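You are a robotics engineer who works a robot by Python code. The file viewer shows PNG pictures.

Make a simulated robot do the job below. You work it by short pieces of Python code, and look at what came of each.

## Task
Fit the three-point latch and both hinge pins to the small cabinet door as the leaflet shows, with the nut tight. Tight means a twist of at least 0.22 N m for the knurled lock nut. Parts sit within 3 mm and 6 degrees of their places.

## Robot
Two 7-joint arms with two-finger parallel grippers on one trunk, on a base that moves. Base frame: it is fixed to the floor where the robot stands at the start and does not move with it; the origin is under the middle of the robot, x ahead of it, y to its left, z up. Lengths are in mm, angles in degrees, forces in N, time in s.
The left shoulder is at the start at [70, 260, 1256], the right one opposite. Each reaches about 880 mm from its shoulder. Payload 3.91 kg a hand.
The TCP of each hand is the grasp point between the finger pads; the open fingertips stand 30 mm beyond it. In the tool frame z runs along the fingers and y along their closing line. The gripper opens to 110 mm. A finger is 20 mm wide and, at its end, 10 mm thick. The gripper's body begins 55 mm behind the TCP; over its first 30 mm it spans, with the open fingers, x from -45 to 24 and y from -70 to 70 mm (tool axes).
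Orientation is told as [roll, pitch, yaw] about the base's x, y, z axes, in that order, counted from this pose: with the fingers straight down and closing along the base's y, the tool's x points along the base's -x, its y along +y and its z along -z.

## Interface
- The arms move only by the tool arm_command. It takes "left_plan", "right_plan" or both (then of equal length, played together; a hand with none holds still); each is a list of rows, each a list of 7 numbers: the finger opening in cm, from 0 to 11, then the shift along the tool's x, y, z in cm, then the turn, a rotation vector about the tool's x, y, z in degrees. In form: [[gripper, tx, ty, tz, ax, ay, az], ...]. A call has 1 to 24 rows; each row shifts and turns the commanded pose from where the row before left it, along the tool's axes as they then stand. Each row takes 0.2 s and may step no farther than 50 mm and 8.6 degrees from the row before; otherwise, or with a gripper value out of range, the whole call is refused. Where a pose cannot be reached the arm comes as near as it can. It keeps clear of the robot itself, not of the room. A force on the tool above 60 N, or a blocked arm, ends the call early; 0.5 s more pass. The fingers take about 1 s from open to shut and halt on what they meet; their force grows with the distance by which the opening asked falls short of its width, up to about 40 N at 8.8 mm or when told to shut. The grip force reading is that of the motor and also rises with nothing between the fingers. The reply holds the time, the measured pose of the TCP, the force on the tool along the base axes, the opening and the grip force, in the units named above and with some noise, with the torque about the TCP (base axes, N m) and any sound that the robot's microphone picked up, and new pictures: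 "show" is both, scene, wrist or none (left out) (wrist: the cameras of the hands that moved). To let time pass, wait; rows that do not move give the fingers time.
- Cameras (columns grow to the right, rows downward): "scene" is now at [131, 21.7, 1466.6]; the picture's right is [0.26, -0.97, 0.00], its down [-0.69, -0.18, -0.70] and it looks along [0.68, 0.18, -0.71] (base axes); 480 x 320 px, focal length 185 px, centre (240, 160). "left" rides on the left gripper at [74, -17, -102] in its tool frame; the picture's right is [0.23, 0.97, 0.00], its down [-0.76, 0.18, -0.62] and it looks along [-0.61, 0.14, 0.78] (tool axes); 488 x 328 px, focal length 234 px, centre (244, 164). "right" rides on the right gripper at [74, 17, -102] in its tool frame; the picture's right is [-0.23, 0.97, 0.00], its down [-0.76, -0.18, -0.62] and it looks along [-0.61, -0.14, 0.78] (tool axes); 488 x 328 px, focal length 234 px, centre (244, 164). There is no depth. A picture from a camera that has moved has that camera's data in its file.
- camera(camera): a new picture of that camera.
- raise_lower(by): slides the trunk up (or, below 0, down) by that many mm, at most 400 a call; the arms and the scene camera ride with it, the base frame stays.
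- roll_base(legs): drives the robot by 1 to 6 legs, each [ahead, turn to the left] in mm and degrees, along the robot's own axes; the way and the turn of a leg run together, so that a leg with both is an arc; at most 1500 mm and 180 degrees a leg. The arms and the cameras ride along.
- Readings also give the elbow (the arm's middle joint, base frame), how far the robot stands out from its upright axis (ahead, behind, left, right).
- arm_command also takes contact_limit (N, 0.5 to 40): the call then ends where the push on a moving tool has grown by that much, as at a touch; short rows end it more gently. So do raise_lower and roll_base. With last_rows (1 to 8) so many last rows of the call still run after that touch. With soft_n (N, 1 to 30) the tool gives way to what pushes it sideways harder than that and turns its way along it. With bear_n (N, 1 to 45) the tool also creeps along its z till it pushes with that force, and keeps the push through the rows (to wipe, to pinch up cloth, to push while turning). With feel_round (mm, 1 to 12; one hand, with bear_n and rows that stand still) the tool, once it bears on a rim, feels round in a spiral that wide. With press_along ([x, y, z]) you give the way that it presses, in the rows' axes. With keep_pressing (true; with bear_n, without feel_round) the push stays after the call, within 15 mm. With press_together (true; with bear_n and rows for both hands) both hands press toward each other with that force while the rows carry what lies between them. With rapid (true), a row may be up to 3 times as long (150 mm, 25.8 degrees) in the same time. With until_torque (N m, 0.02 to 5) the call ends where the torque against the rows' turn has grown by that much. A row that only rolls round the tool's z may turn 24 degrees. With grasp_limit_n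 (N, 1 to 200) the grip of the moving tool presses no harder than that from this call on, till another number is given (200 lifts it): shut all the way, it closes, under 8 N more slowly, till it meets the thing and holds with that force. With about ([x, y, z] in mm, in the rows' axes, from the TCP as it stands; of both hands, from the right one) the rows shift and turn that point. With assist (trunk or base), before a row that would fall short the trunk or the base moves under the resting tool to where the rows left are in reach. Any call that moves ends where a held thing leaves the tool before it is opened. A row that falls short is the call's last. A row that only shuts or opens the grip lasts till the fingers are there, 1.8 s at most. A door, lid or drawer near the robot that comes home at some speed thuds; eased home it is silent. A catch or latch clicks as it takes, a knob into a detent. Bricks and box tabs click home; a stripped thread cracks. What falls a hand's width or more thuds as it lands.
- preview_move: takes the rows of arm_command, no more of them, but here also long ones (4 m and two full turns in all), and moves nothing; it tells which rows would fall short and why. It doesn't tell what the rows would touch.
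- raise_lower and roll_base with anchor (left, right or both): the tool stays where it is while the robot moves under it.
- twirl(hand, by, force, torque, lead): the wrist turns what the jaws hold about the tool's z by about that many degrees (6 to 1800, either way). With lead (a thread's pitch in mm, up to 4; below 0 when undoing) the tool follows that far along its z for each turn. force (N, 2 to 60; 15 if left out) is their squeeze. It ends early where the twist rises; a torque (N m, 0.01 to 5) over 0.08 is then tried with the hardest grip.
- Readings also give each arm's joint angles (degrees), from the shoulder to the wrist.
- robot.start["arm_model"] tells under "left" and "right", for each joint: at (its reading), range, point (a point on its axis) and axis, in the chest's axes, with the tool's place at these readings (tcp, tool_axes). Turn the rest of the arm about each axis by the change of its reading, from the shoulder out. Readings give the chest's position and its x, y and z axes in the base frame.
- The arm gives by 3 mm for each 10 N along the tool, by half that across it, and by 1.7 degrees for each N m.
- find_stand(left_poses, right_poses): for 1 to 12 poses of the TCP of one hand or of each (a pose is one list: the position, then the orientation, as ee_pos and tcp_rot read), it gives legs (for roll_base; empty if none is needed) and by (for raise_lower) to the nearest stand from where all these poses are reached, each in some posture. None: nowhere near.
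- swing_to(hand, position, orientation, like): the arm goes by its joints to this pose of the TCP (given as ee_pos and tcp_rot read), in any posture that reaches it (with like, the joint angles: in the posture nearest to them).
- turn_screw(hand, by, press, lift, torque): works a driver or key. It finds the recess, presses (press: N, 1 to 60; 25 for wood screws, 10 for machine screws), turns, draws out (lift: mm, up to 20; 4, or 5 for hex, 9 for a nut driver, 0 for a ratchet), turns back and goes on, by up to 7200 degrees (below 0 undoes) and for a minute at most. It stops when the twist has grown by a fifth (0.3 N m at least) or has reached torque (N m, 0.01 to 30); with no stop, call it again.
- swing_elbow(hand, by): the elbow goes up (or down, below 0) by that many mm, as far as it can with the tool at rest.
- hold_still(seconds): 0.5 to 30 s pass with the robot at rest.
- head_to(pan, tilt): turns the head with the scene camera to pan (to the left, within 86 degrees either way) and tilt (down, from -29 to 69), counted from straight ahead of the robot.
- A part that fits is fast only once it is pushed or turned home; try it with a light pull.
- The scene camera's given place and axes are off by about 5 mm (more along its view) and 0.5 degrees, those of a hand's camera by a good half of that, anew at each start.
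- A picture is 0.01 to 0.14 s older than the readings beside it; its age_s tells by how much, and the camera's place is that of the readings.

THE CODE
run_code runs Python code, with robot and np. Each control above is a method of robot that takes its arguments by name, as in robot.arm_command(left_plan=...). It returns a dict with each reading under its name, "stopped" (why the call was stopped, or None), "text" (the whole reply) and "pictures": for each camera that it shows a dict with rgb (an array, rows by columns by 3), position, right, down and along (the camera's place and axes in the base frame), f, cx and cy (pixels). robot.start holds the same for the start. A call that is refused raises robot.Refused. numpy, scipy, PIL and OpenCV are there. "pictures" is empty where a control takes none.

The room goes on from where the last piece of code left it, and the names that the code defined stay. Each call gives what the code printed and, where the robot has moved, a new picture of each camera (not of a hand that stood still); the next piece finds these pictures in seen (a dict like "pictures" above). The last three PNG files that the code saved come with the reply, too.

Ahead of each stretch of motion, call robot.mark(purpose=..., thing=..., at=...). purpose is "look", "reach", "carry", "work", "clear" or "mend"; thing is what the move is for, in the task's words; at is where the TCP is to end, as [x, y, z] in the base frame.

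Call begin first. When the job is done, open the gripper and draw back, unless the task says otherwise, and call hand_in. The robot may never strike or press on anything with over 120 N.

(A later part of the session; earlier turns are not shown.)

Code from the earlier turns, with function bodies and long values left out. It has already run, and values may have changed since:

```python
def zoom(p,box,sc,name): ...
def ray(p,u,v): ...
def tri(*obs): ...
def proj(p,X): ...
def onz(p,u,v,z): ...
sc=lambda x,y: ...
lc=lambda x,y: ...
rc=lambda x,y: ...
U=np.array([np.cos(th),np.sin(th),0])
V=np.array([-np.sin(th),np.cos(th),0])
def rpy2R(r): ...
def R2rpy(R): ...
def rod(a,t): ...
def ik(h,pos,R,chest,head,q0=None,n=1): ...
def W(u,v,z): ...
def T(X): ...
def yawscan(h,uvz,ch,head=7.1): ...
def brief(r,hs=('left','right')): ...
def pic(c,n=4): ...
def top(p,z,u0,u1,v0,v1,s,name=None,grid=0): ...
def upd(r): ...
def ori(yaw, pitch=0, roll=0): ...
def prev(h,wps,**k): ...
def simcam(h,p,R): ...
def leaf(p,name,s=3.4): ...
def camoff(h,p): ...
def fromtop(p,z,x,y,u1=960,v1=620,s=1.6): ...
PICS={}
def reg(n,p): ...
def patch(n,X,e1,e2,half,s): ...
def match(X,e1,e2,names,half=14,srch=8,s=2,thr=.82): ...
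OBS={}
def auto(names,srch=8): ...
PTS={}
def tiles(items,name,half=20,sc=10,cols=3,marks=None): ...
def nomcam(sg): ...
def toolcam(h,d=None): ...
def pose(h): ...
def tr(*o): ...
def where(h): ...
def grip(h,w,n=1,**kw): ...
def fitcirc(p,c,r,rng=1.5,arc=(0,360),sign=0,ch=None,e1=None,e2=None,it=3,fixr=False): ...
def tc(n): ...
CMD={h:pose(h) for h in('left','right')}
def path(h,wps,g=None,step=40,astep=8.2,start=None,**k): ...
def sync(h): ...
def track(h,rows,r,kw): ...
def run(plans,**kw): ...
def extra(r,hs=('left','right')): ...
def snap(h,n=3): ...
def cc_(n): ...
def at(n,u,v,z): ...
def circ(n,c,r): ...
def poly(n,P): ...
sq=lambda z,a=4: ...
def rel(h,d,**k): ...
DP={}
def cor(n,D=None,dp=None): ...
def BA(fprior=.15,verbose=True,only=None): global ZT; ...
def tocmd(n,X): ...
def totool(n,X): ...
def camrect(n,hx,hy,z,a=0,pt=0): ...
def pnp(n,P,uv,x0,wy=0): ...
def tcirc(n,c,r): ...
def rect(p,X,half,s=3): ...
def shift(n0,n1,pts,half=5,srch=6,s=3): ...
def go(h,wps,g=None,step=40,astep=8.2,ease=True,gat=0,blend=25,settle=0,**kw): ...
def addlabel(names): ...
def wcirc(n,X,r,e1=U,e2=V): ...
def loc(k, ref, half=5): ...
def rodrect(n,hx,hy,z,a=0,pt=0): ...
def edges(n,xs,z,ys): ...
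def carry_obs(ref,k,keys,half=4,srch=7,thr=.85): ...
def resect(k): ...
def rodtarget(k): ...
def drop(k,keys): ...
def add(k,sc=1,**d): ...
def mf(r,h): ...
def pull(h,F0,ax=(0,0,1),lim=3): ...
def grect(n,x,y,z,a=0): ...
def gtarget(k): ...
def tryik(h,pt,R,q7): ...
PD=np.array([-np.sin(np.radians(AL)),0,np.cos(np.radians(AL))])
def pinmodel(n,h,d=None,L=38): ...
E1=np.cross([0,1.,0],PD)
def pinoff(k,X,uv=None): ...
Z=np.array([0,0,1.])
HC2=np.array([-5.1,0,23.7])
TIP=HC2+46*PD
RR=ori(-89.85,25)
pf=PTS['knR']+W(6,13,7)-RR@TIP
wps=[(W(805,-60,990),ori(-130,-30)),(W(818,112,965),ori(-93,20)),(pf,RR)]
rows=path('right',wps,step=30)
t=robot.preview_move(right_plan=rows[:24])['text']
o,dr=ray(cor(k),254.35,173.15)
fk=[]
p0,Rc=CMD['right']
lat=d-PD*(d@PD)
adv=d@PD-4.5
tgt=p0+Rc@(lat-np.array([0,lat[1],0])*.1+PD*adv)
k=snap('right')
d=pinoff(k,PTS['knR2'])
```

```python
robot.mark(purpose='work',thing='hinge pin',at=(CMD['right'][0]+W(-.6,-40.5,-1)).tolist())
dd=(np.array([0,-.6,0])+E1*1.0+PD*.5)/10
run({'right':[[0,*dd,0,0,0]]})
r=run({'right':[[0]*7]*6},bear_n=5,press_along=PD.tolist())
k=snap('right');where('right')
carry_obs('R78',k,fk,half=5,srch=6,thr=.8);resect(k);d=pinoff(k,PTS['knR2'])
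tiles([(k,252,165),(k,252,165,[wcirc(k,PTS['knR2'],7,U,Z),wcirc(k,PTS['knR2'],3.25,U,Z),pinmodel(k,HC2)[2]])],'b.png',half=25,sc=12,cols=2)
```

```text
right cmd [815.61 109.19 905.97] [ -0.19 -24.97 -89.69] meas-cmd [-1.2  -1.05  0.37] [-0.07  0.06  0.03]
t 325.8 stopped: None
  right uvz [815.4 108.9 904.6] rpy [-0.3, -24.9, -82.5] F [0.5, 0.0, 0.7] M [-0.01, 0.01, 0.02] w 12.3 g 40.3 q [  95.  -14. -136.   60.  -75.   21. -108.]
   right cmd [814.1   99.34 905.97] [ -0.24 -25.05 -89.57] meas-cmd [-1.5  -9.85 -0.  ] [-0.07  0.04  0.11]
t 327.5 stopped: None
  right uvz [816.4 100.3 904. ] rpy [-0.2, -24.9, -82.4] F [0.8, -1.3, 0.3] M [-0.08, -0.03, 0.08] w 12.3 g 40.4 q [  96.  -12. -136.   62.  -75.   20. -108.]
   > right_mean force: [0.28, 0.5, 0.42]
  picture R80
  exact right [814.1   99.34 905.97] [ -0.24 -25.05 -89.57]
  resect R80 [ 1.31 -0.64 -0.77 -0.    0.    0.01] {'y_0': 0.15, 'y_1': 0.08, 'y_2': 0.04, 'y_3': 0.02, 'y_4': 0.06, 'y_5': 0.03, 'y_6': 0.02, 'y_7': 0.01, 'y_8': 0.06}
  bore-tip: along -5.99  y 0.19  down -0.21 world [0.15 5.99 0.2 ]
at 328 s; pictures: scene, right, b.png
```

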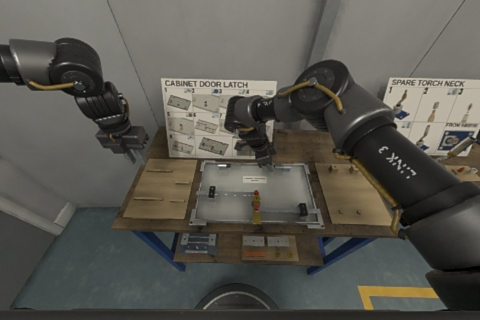

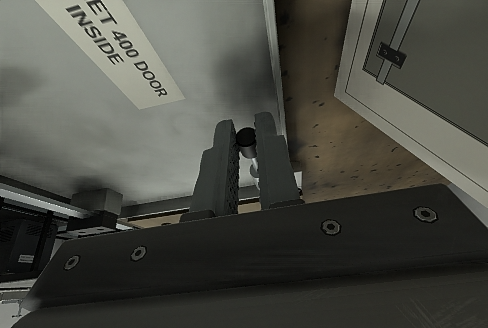

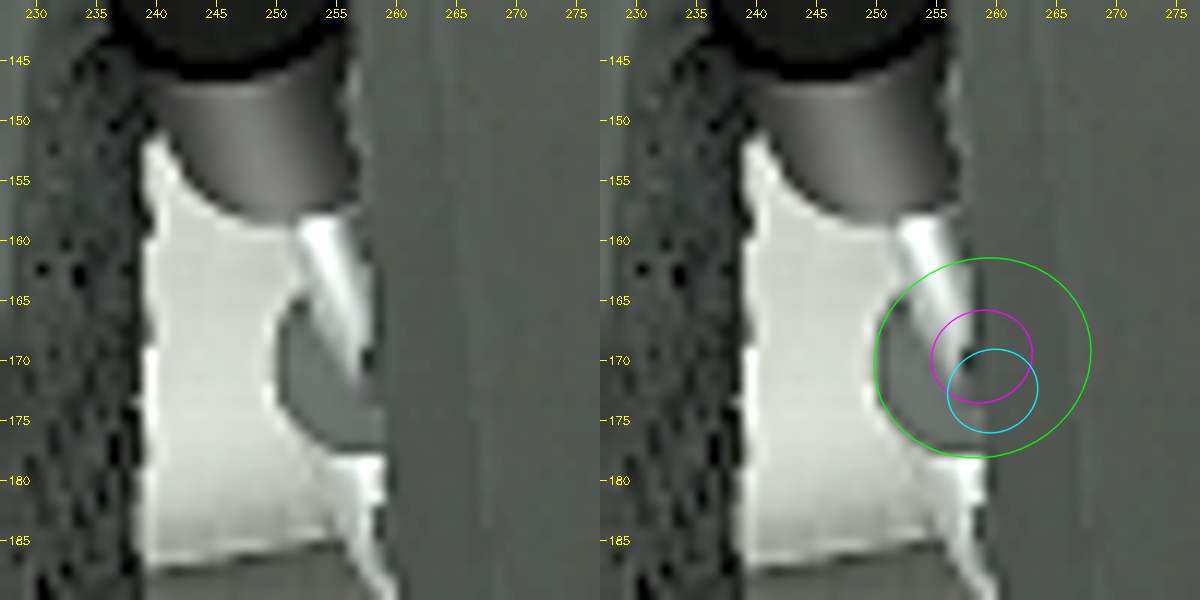

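```python
r=run({'right':[[0]*7]*17},bear_n=12,press_along=PD.tolist())
k=snap('right');where('right')
carry_obs('R80',k,fk,half=5,srch=6,thr=.8);resect(k);d=pinoff(k,PTS['knR2'])
for n in ('R80',k):
    g=PICS[n]['rgb'].astype(float).mean(2);print(n,g[155:166,249:252].mean(1).round(0), g[125:131,246:249].mean(1).round(0))
tiles([('R65',250,155),(k,250,155)],'b.png',half=35,sc=9,cols=2)
```

```text
right cmd [815.49  66.42 907.08] [ -0.23 -24.48 -89.51] meas-cmd [  1.38 -32.92   1.11] [ 0.57 -0.    0.06]
t 331.1 stopped: None
  right uvz [815.1  66.8 904.8] rpy [-0.2, -24.4, -82.3] F [-1.0, 11.6, 1.7] M [0.14, 0.03, 0.01] w 12.3 g 40.3 q [  97.   -6. -135.   68.  -73.   17. -107.]
   > right_mean force: [0.13, 5.29, 1.36]
  picture R81
  exact right [815.49  66.42 907.08] [ -0.23 -24.48 -89.51]
  resect R81 [-0.67 -1.08 -1.19  0.02  0.01 -0.03] {'y_0': 0.31, 'y_1': 0.17, 'y_2': 0.15}
  bore-tip: along -37.71  y 0.77  down 0.25 world [ 0.51 37.72  0.09]
R80 [ 79.  81.  77.  87. 144. 136. 140. 143. 147. 140. 116.] [105. 121.  46.   4.  12.  13.]
R81 [ 82.  85.  86.  58. 214. 218. 204. 196. 188. 180. 170.] [34. 35. 31. 10. 14. 14.]
at 331 s; pictures: scene, right, b.png
```

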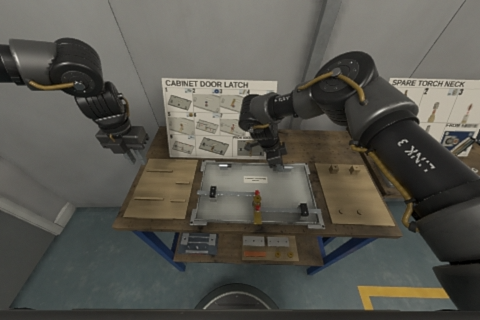

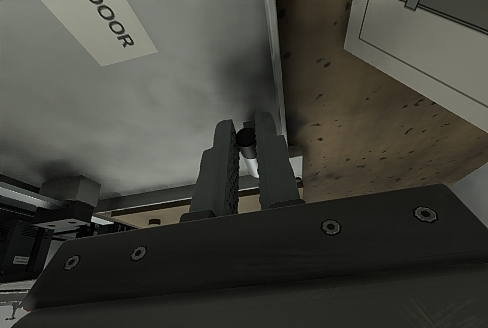

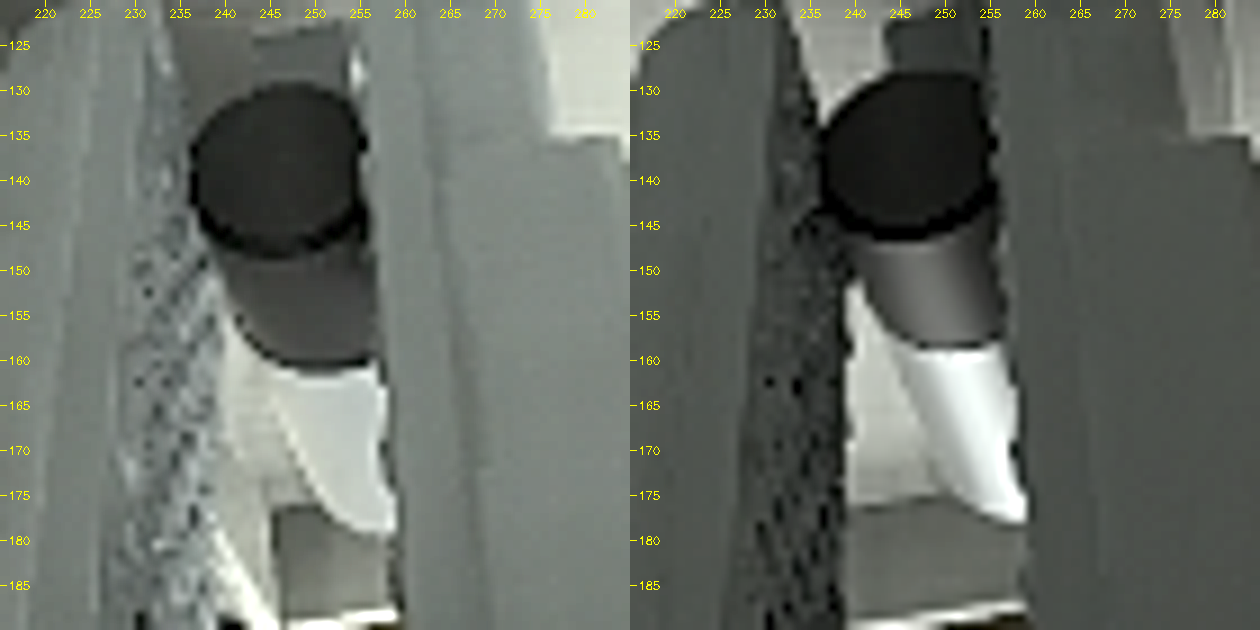

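```python
r=run({'right':[[0,*(-PD*.3),0,0,0]]*2+[[0,*(-PD*.1),0,0,0]]*3+[[0]*7]*3})
k=snap('right');where('right')
carry_obs('R81',k,fk[:3],half=5,srch=6,thr=.8);resect(k);d=pinoff(k,PTS['knR2'])
for n in ('R81',k):
    g=PICS[n]['rgb'].astype(float).mean(2);print(n,g[155:166,249:252].mean(1).round(0), g[125:131,246:249].mean(1).round(0))
tiles([('R81',250,155),(k,250,155)],'b.png',half=35,sc=9,cols=2)
```

```text
right cmd [815.56  73.75 906.98] [ -0.27 -24.6  -89.53] meas-cmd [ 0.44 -5.55 -0.59] [-0.39  0.11 -0.1 ]
t 332.8 stopped: None
  right uvz [817.   67.8 905.1] rpy [-0.3, -24.9, -82.6] F [-0.4, 0.0, -0.2] M [-0.03, 0.01, 0.0] w 12.3 g 39.7 q [  97.   -8. -135.   67.  -74.   17. -107.]
   > right_mean force: [-0.54, -0.34, -0.19]
  picture R82
  exact right [815.86  69.86 906.57] [ -0.35 -24.87 -89.56]
  resect R82 [-0.13 -0.31  0.01  0.    0.01 -0.01] {'y_0': 0.17, 'y_1': 0.08, 'y_2': 0.09}
  bore-tip: along -35.93  y 0.21  down 0.11 world [-0.02 35.94  0.14]
R81 [ 82.  85.  86.  58. 214. 218. 204. 196. 188. 180. 170.] [34. 35. 31. 10. 14. 14.]
R82 [ 79.  83.  87.  88.   3.  55. 240. 197. 187. 178. 170.] [28. 29. 28. 10. 12. 13.]
at 333 s; pictures: scene, b.png
```

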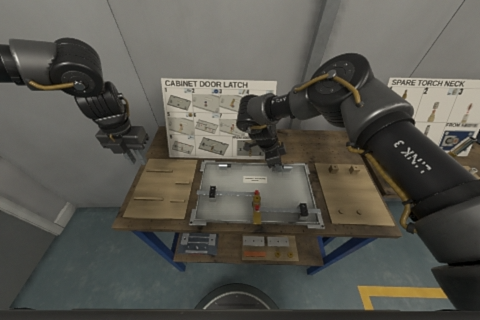

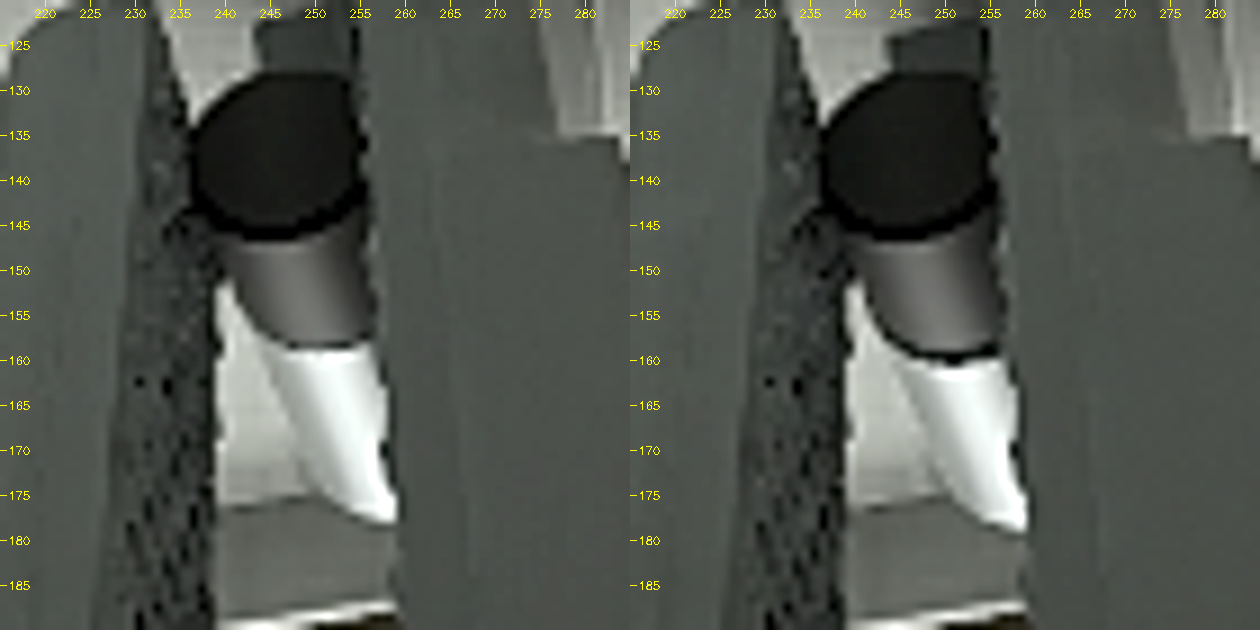

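```python
robot.mark(purpose='work',thing='hinge pin',at=W(815.5,66,907).tolist())
r=run({'right':[[0]*7]*8},bear_n=24,press_along=PD.tolist())
print([l for l in r['text'].split('\n') if not l.startswith(('left','right_j','chest','head','trunk','robot','stands'))])
k=snap('right');where('right')
carry_obs('R81',k,fk[:3],half=5,srch=6,thr=.8);resect(k);d=pinoff(k,PTS['knR2'])
for n in ('R81','R82',k):
    g=PICS[n]['rgb'].astype(float).mean(2);print(n,g[155:166,249:252].mean(1).round(0), g[125:131,246:249].mean(1).round(0))
tiles([('R81',250,155),(k,250,155)],'b.png',half=35,sc=9,cols=2)
```

```text
right cmd [815.86  64.36 906.8 ] [ -0.22 -23.55 -89.12] meas-cmd [ 0.3  -9.39 -0.18] [ 1.05 -0.03  0.42]
t 334.7 stopped: None
  right uvz [815.5  64.6 905.3] rpy [-0.2, -23.5, -82.0] F [-0.9, 24.0, -3.1] M [0.48, 0.04, 0.01] w 12.3 g 40.3 q [  97.   -5. -135.   70.  -72.   16. -107.]
   > right_mean force: [-1.42, 16.33, -0.98]
['t: 334.7', 'right_ee_pos: [801.3, 164.9, 905.3]', 'right_tcp_rot: [-0.2, -23.5, -82.0]', 'right_wrist_force: [-0.9, 24.0, -3.1]', 'right_mean force: [-1.42, 16.33, -0.98]', 'right_torque: [0.48, 0.04, 0.01]', 'right_grip_width: 12.3', 'right_grasp_force: 40.3', 'right_elbow: [683.3, 96.7, 1276.4]', "right joints allow a turn about the tool's z of: [280.0, -70.0]"]
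  picture R83
  exact right [815.86  64.36 906.8 ] [ -0.22 -23.55 -89.12]
  resect R83 [-0.61 -1.03 -1.24  0.02 -0.   -0.02] {'y_0': 0.21, 'y_1': 0.09, 'y_2': 0.13}
  bore-tip: along -39.45  y 0.23  down -0.26 world [-0.31 39.43  1.26]
R81 [ 82.  85.  86.  58. 214. 218. 204. 196. 188. 180. 170.] [34. 35. 31. 10. 14. 14.]
R82 [ 79.  83.  87.  88.   3.  55. 240. 197. 187. 178. 170.] [28. 29. 28. 10. 12. 13.]
R83 [ 75.  84.  27. 170. 225. 209. 206. 202. 197. 191. 183.] [29. 11. 14. 14. 13. 14.]
at 335 s; pictures: scene, right, left, b.png
```

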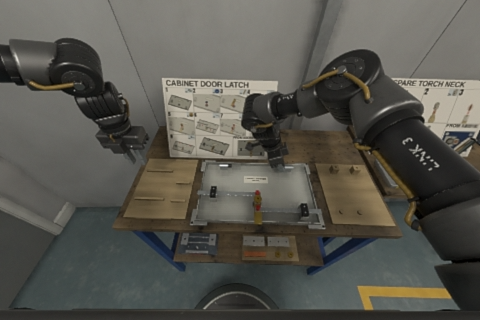

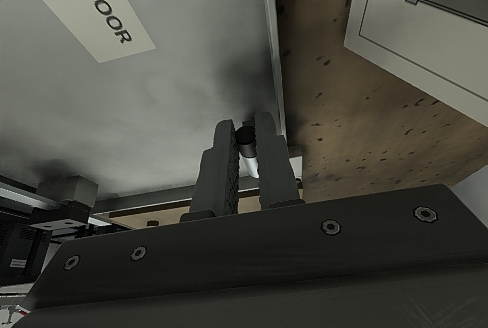

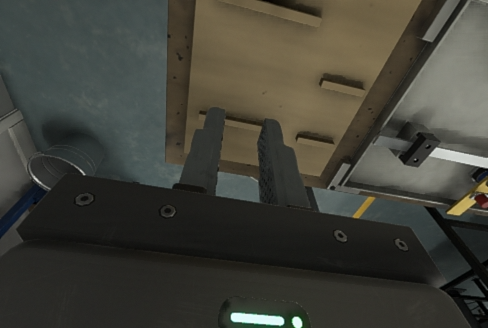

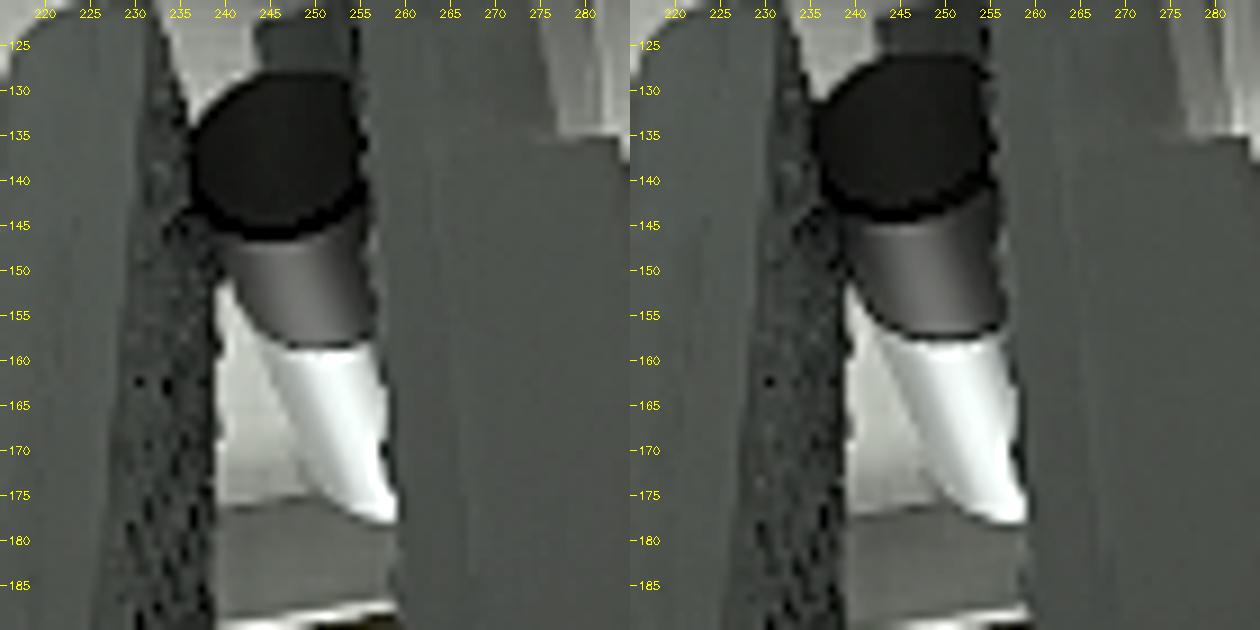

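```python
robot.mark(purpose='clear',thing='hinge pin',at=(CMD['right'][0]+W(0,0,60)).tolist())
r=run({'right':[[0,*(-PD*.35),0,0,0]]*3+[[1.85,*(-PD*.1),0,0,0],[1.85,0,0,0,0,0,0],[1.85,0,0,0,0,0,0]]})
sync('right');where('right'); k=snap('right')
its=[('R71',250,150),(k,250,150)]
if np.linalg.norm(r['right_wrist_force'])<3 and r['right_grip_width']>16.5:
    rel('right',(0,0,60),step=15,settle=1)
    k2=snap('right');its+=[('R72',241,85),(k2,241,85)]
tiles(its,'a.png',half=35,sc=9,cols=2)
```

```text
right cmd [814.93  61.36 906.74] [ -0.2  -25.14 -89.81] meas-cmd [ -0.78 -14.49  -0.36] [-1.59 -0.03 -0.68]
t 336.5 stopped: None
  right uvz [815.3  61.  902.8] rpy [-0.2, -25.1, -82.7] F [-0.5, -0.6, -0.1] M [0.01, -0.02, -0.02] w 18.4 g 0.1 q [  97.   -7. -135.   68.  -74.   17. -107.]
   > right_mean force: [-0.17, -0.24, -0.49]
  exact right [814.93  61.36 906.74] [ -0.2  -25.14 -89.81]
  picture R84
   right cmd [815.7   61.52 966.75] [ -0.15 -25.13 -89.81] meas-cmd [2.57 0.52 0.03] [ 0.02 -0.14  0.07]
t 337.9 stopped: None
  right uvz [817.4  62.8 964.8] rpy [-0.1, -25.1, -82.7] F [-0.8, 0.2, -0.3] M [0.0, -0.01, 0.01] w 18.4 g 0.0 q [ 104.   -5. -132.   73.  -77.   20. -108.]
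  picture R85
at 338 s; pictures: scene, right, left, a.png
```

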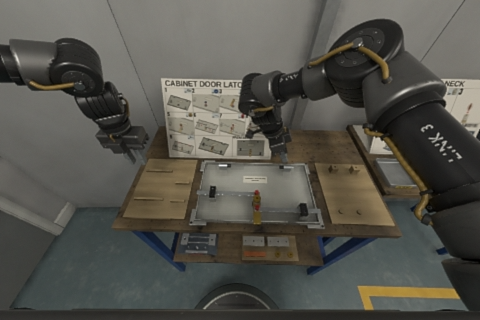

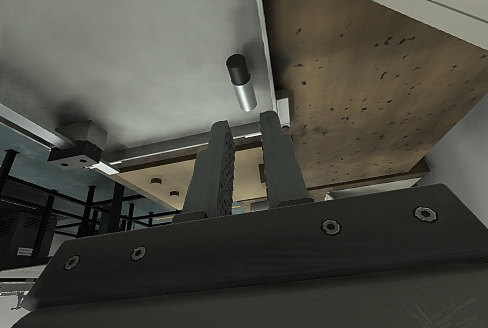

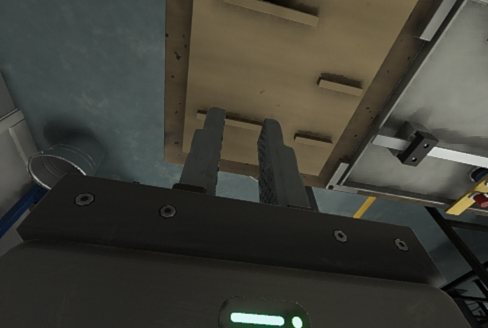

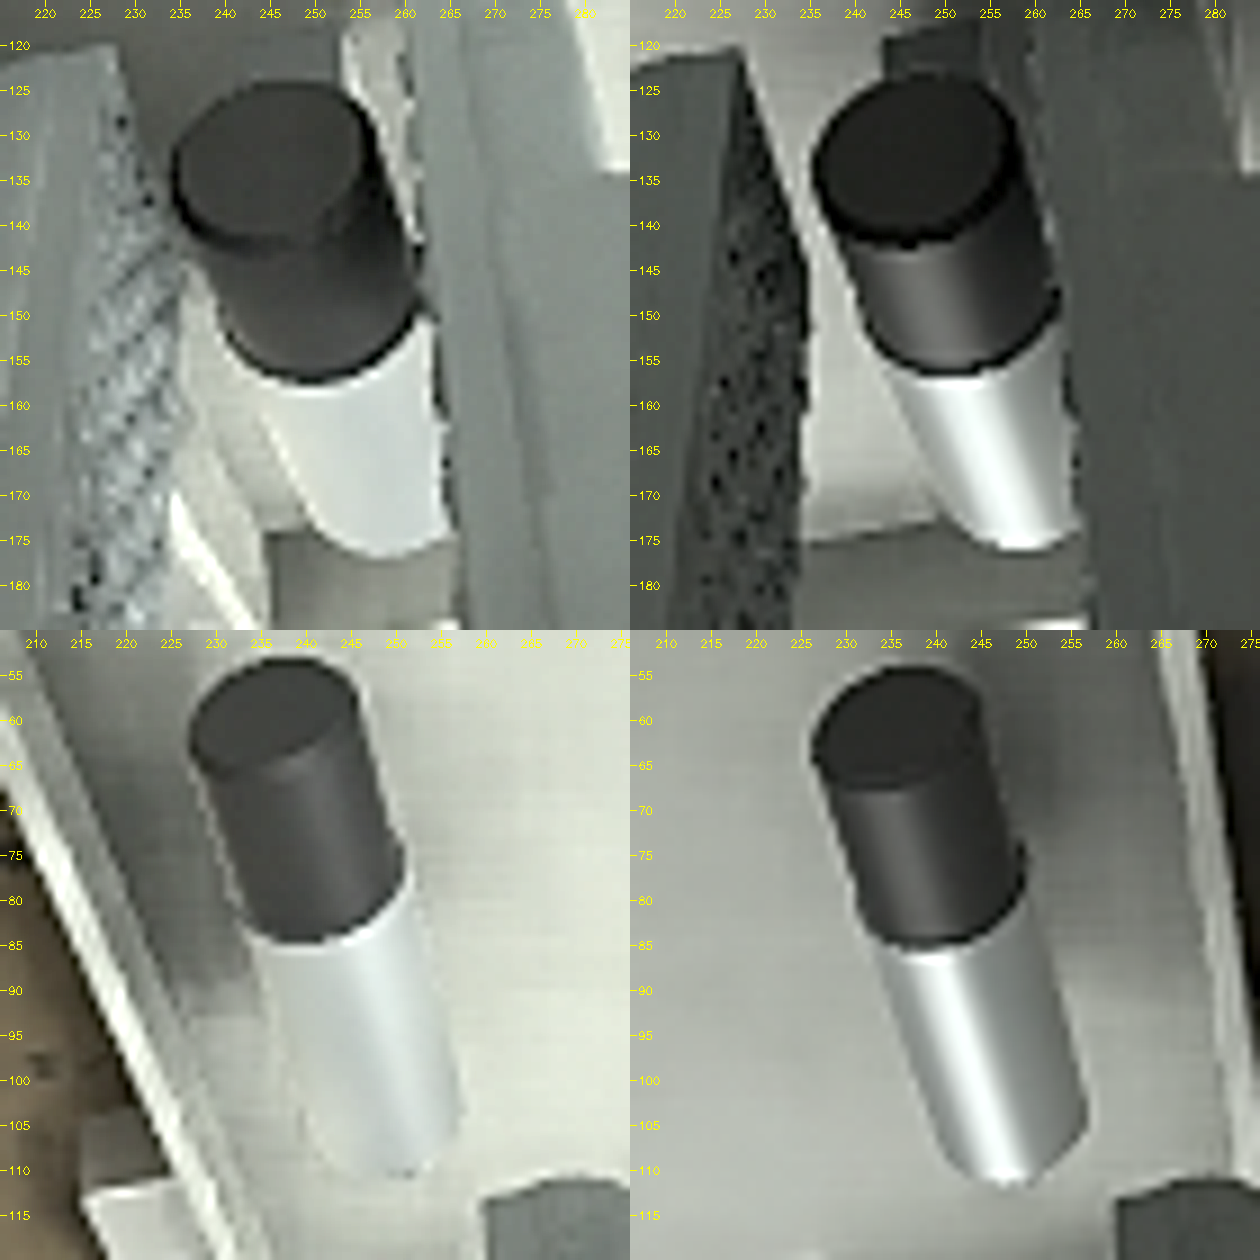

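```python
pe=W(665,60,1080);Re=ori(-170,-27)
wps=[(pe,Re)]
rows=path('right',wps,g=70);t=robot.preview_move(right_plan=rows[:24])['text'];print(len(rows),t)
if t.startswith('every row'):
    robot.mark(purpose='clear',thing='cabinet door',at=pe.tolist())
    go('right',wps,g=70,settle=1)
    k=snap('right');s=snap('scene');l=snap('left')
    zoom(PICS[k],(0,0,488,240),3,'a.png');zoom(PICS[s],(110,70,410,270),5,'b.png');zoom(PICS[l],(300,60,488,240),6,'c.png')
```

```text
13 every row is in reach
   right cmd [ 664.81   59.74 1079.46] [  -0.12   27.   -170.06] meas-cmd [-0.64 -0.86 -1.79] [ 0.37  0.05 -0.  ]
t 341.4 stopped: None
  right uvz [ 665.    59.4 1076.6] rpy [-0.3, 27.0, -163.1] F [0.0, 0.8, -0.9] M [0.0, -0.01, 0.05] w 70.0 g 0.1 q [ 138.    8. -138.  144.  -41.  -21.   20.]
  picture R86
  picture S3
  picture L34
at 341 s; pictures: scene, right, a.png, b.png, c.png
```

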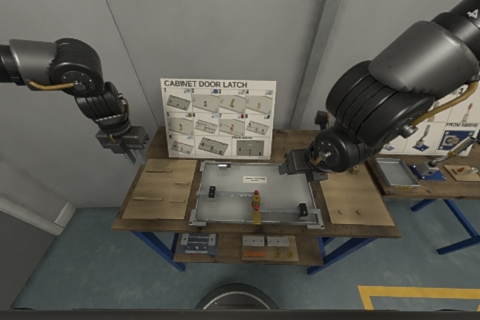

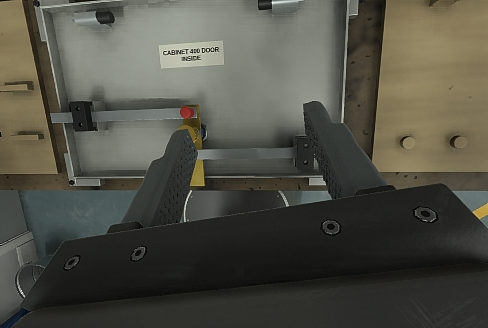

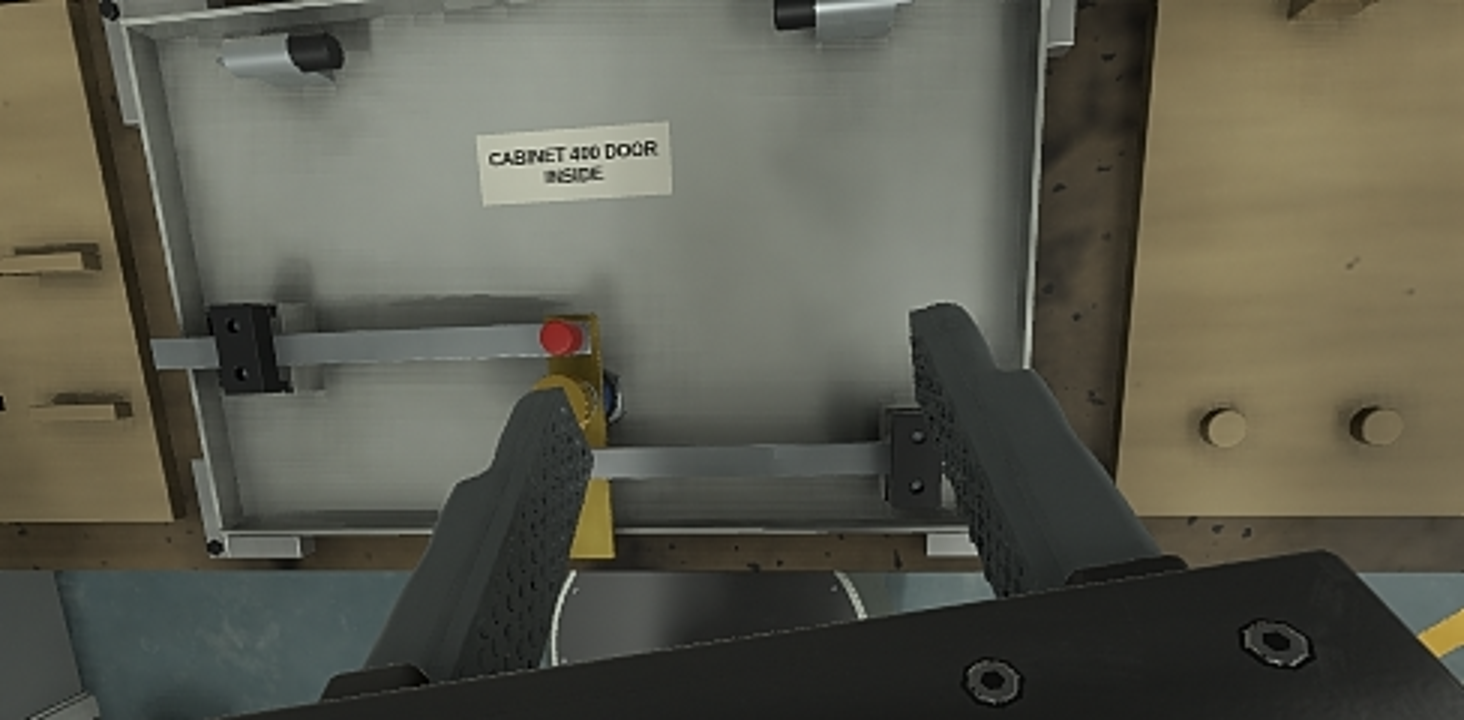

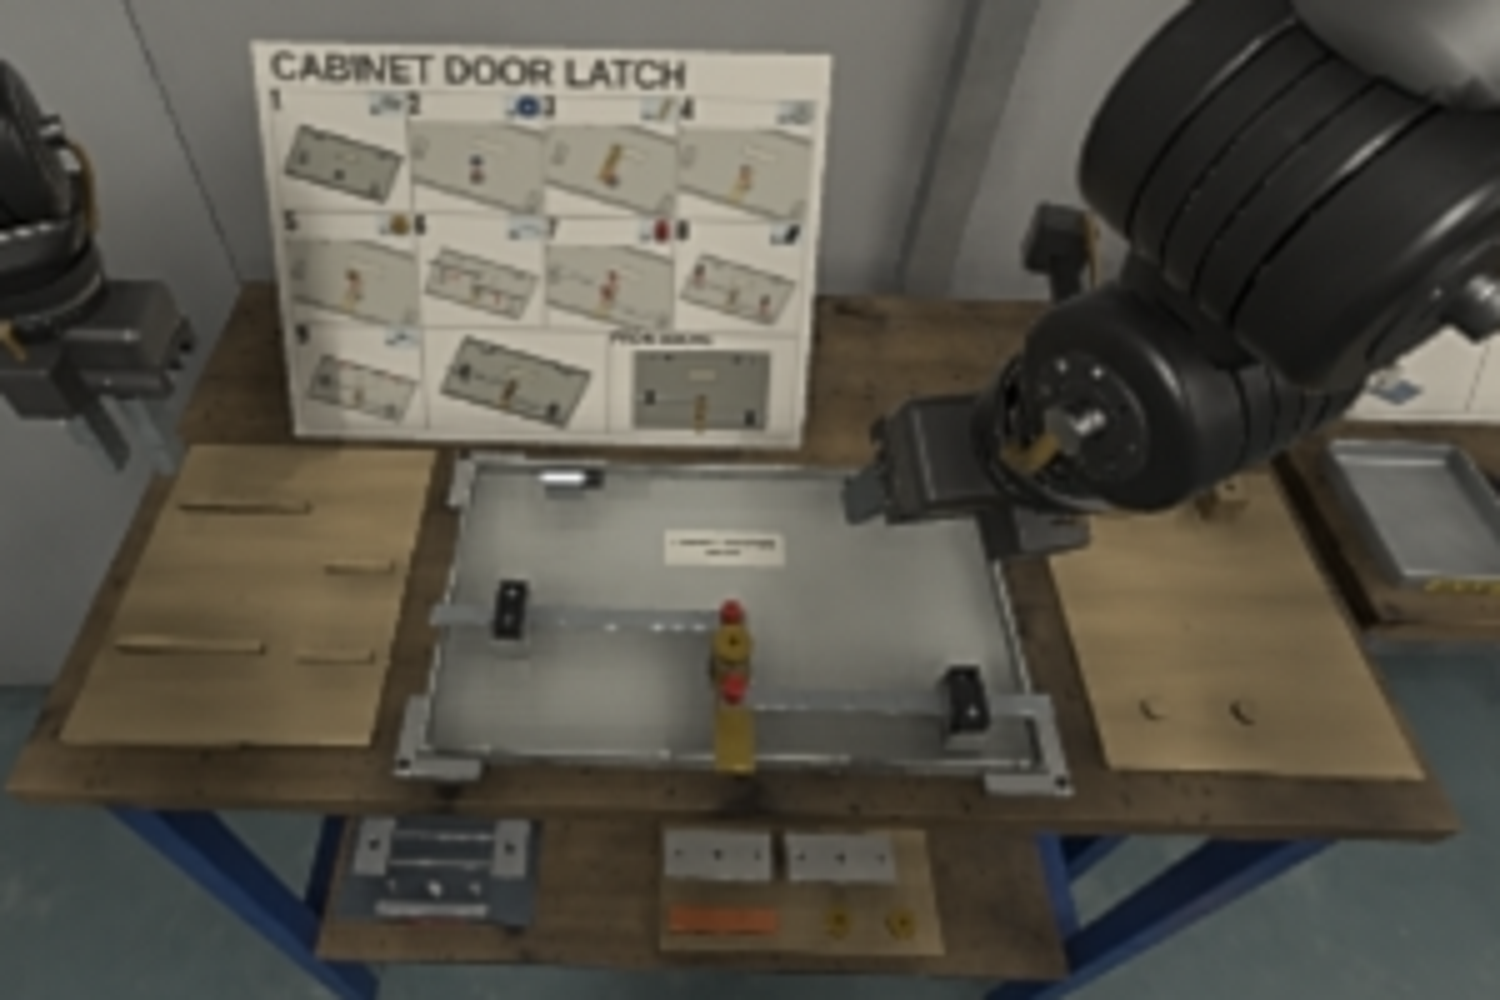

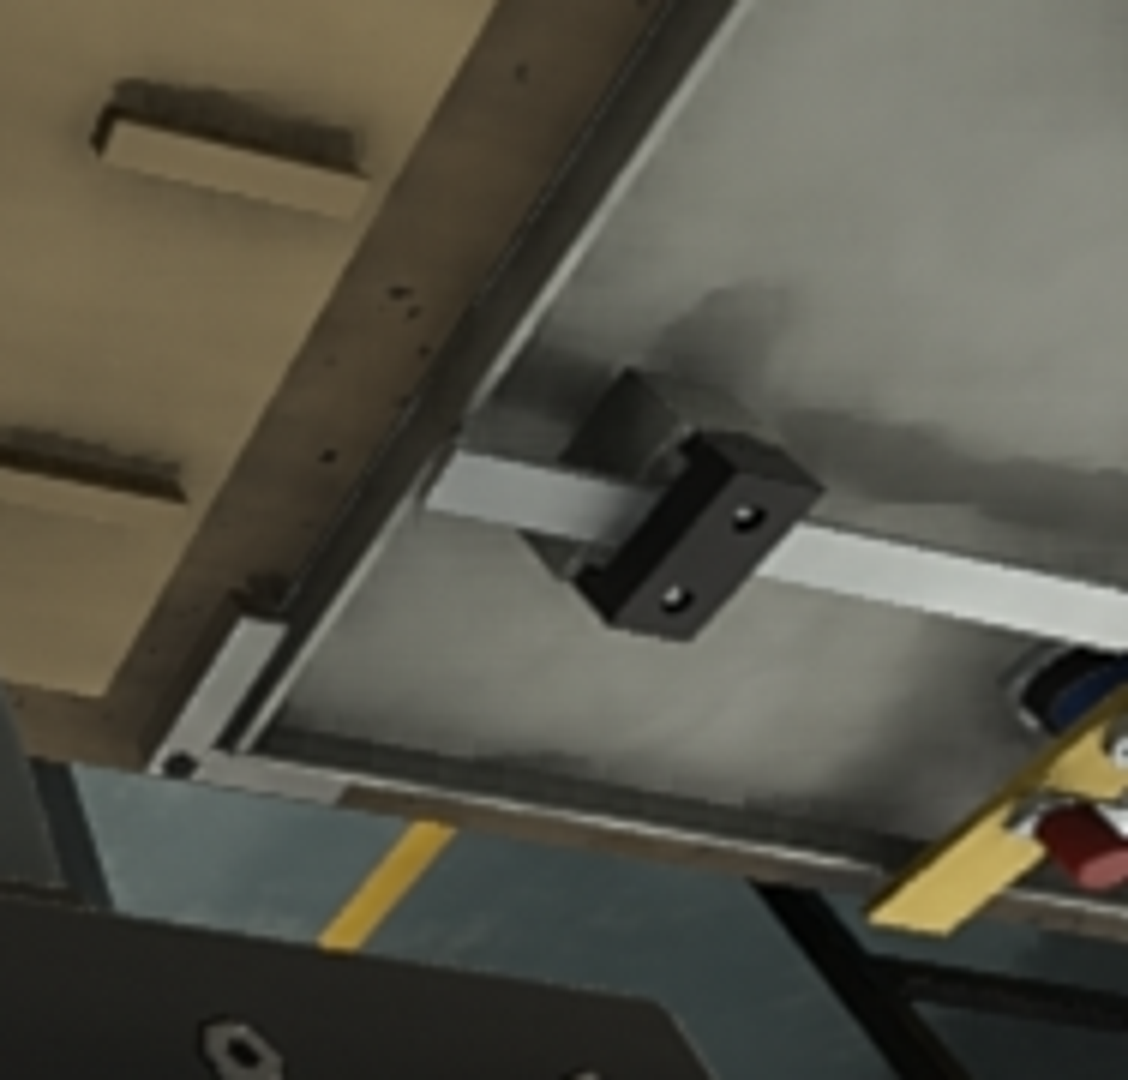

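```python
tiles([('R86',94,20),('R86',281,12)],'a.png',half=30,sc=10,cols=2)
c=cor('R86')
a,b=onz(c,198.5,105.5,888),onz(c,204.7,185.7,888);d=T(b-a);print('cam',np.degrees(np.arctan2(d[1],-d[0])))
a,b=onz(c,93,112,891),onz(c,180,108,891);d=T(b-a);print('rodL',np.degrees(np.arctan2(d[0],-d[1])))
a,b=onz(c,200,149.3,891),onz(c,295,147.8,891);d=T(b-a);print('rodR',np.degrees(np.arctan2(d[0],-d[1])))
```

```text
cam -0.4233778726099097
rodL 0.48564328835319753
rodR 0.01974510732362668
at 341 s; pictures: a.png
```

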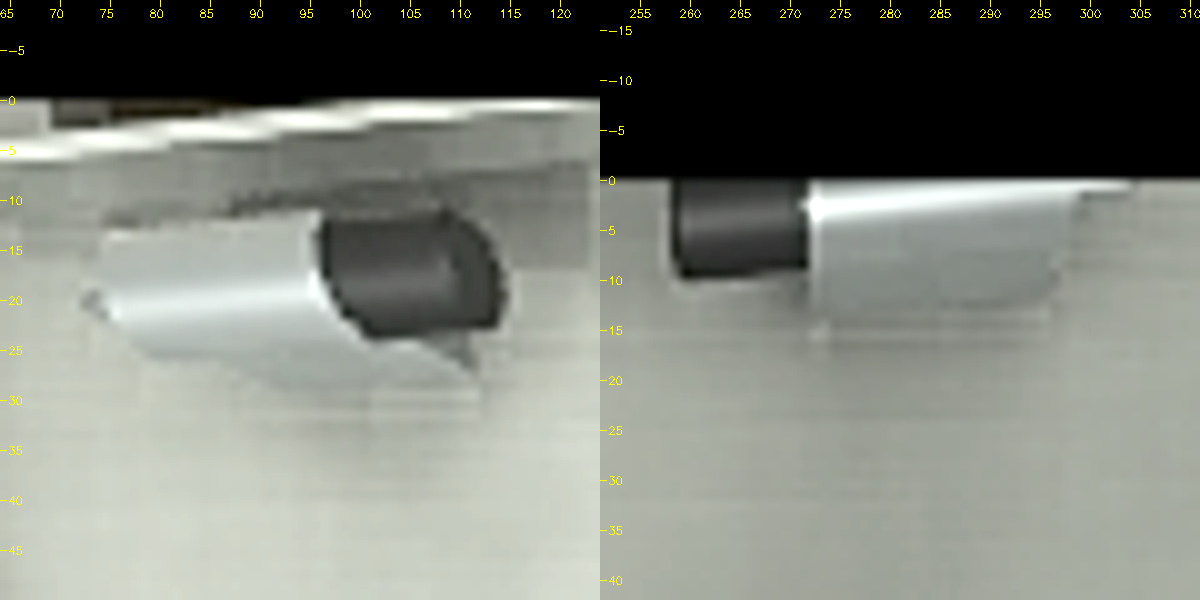

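Request:
hand_in()

```text
Handed in.
```

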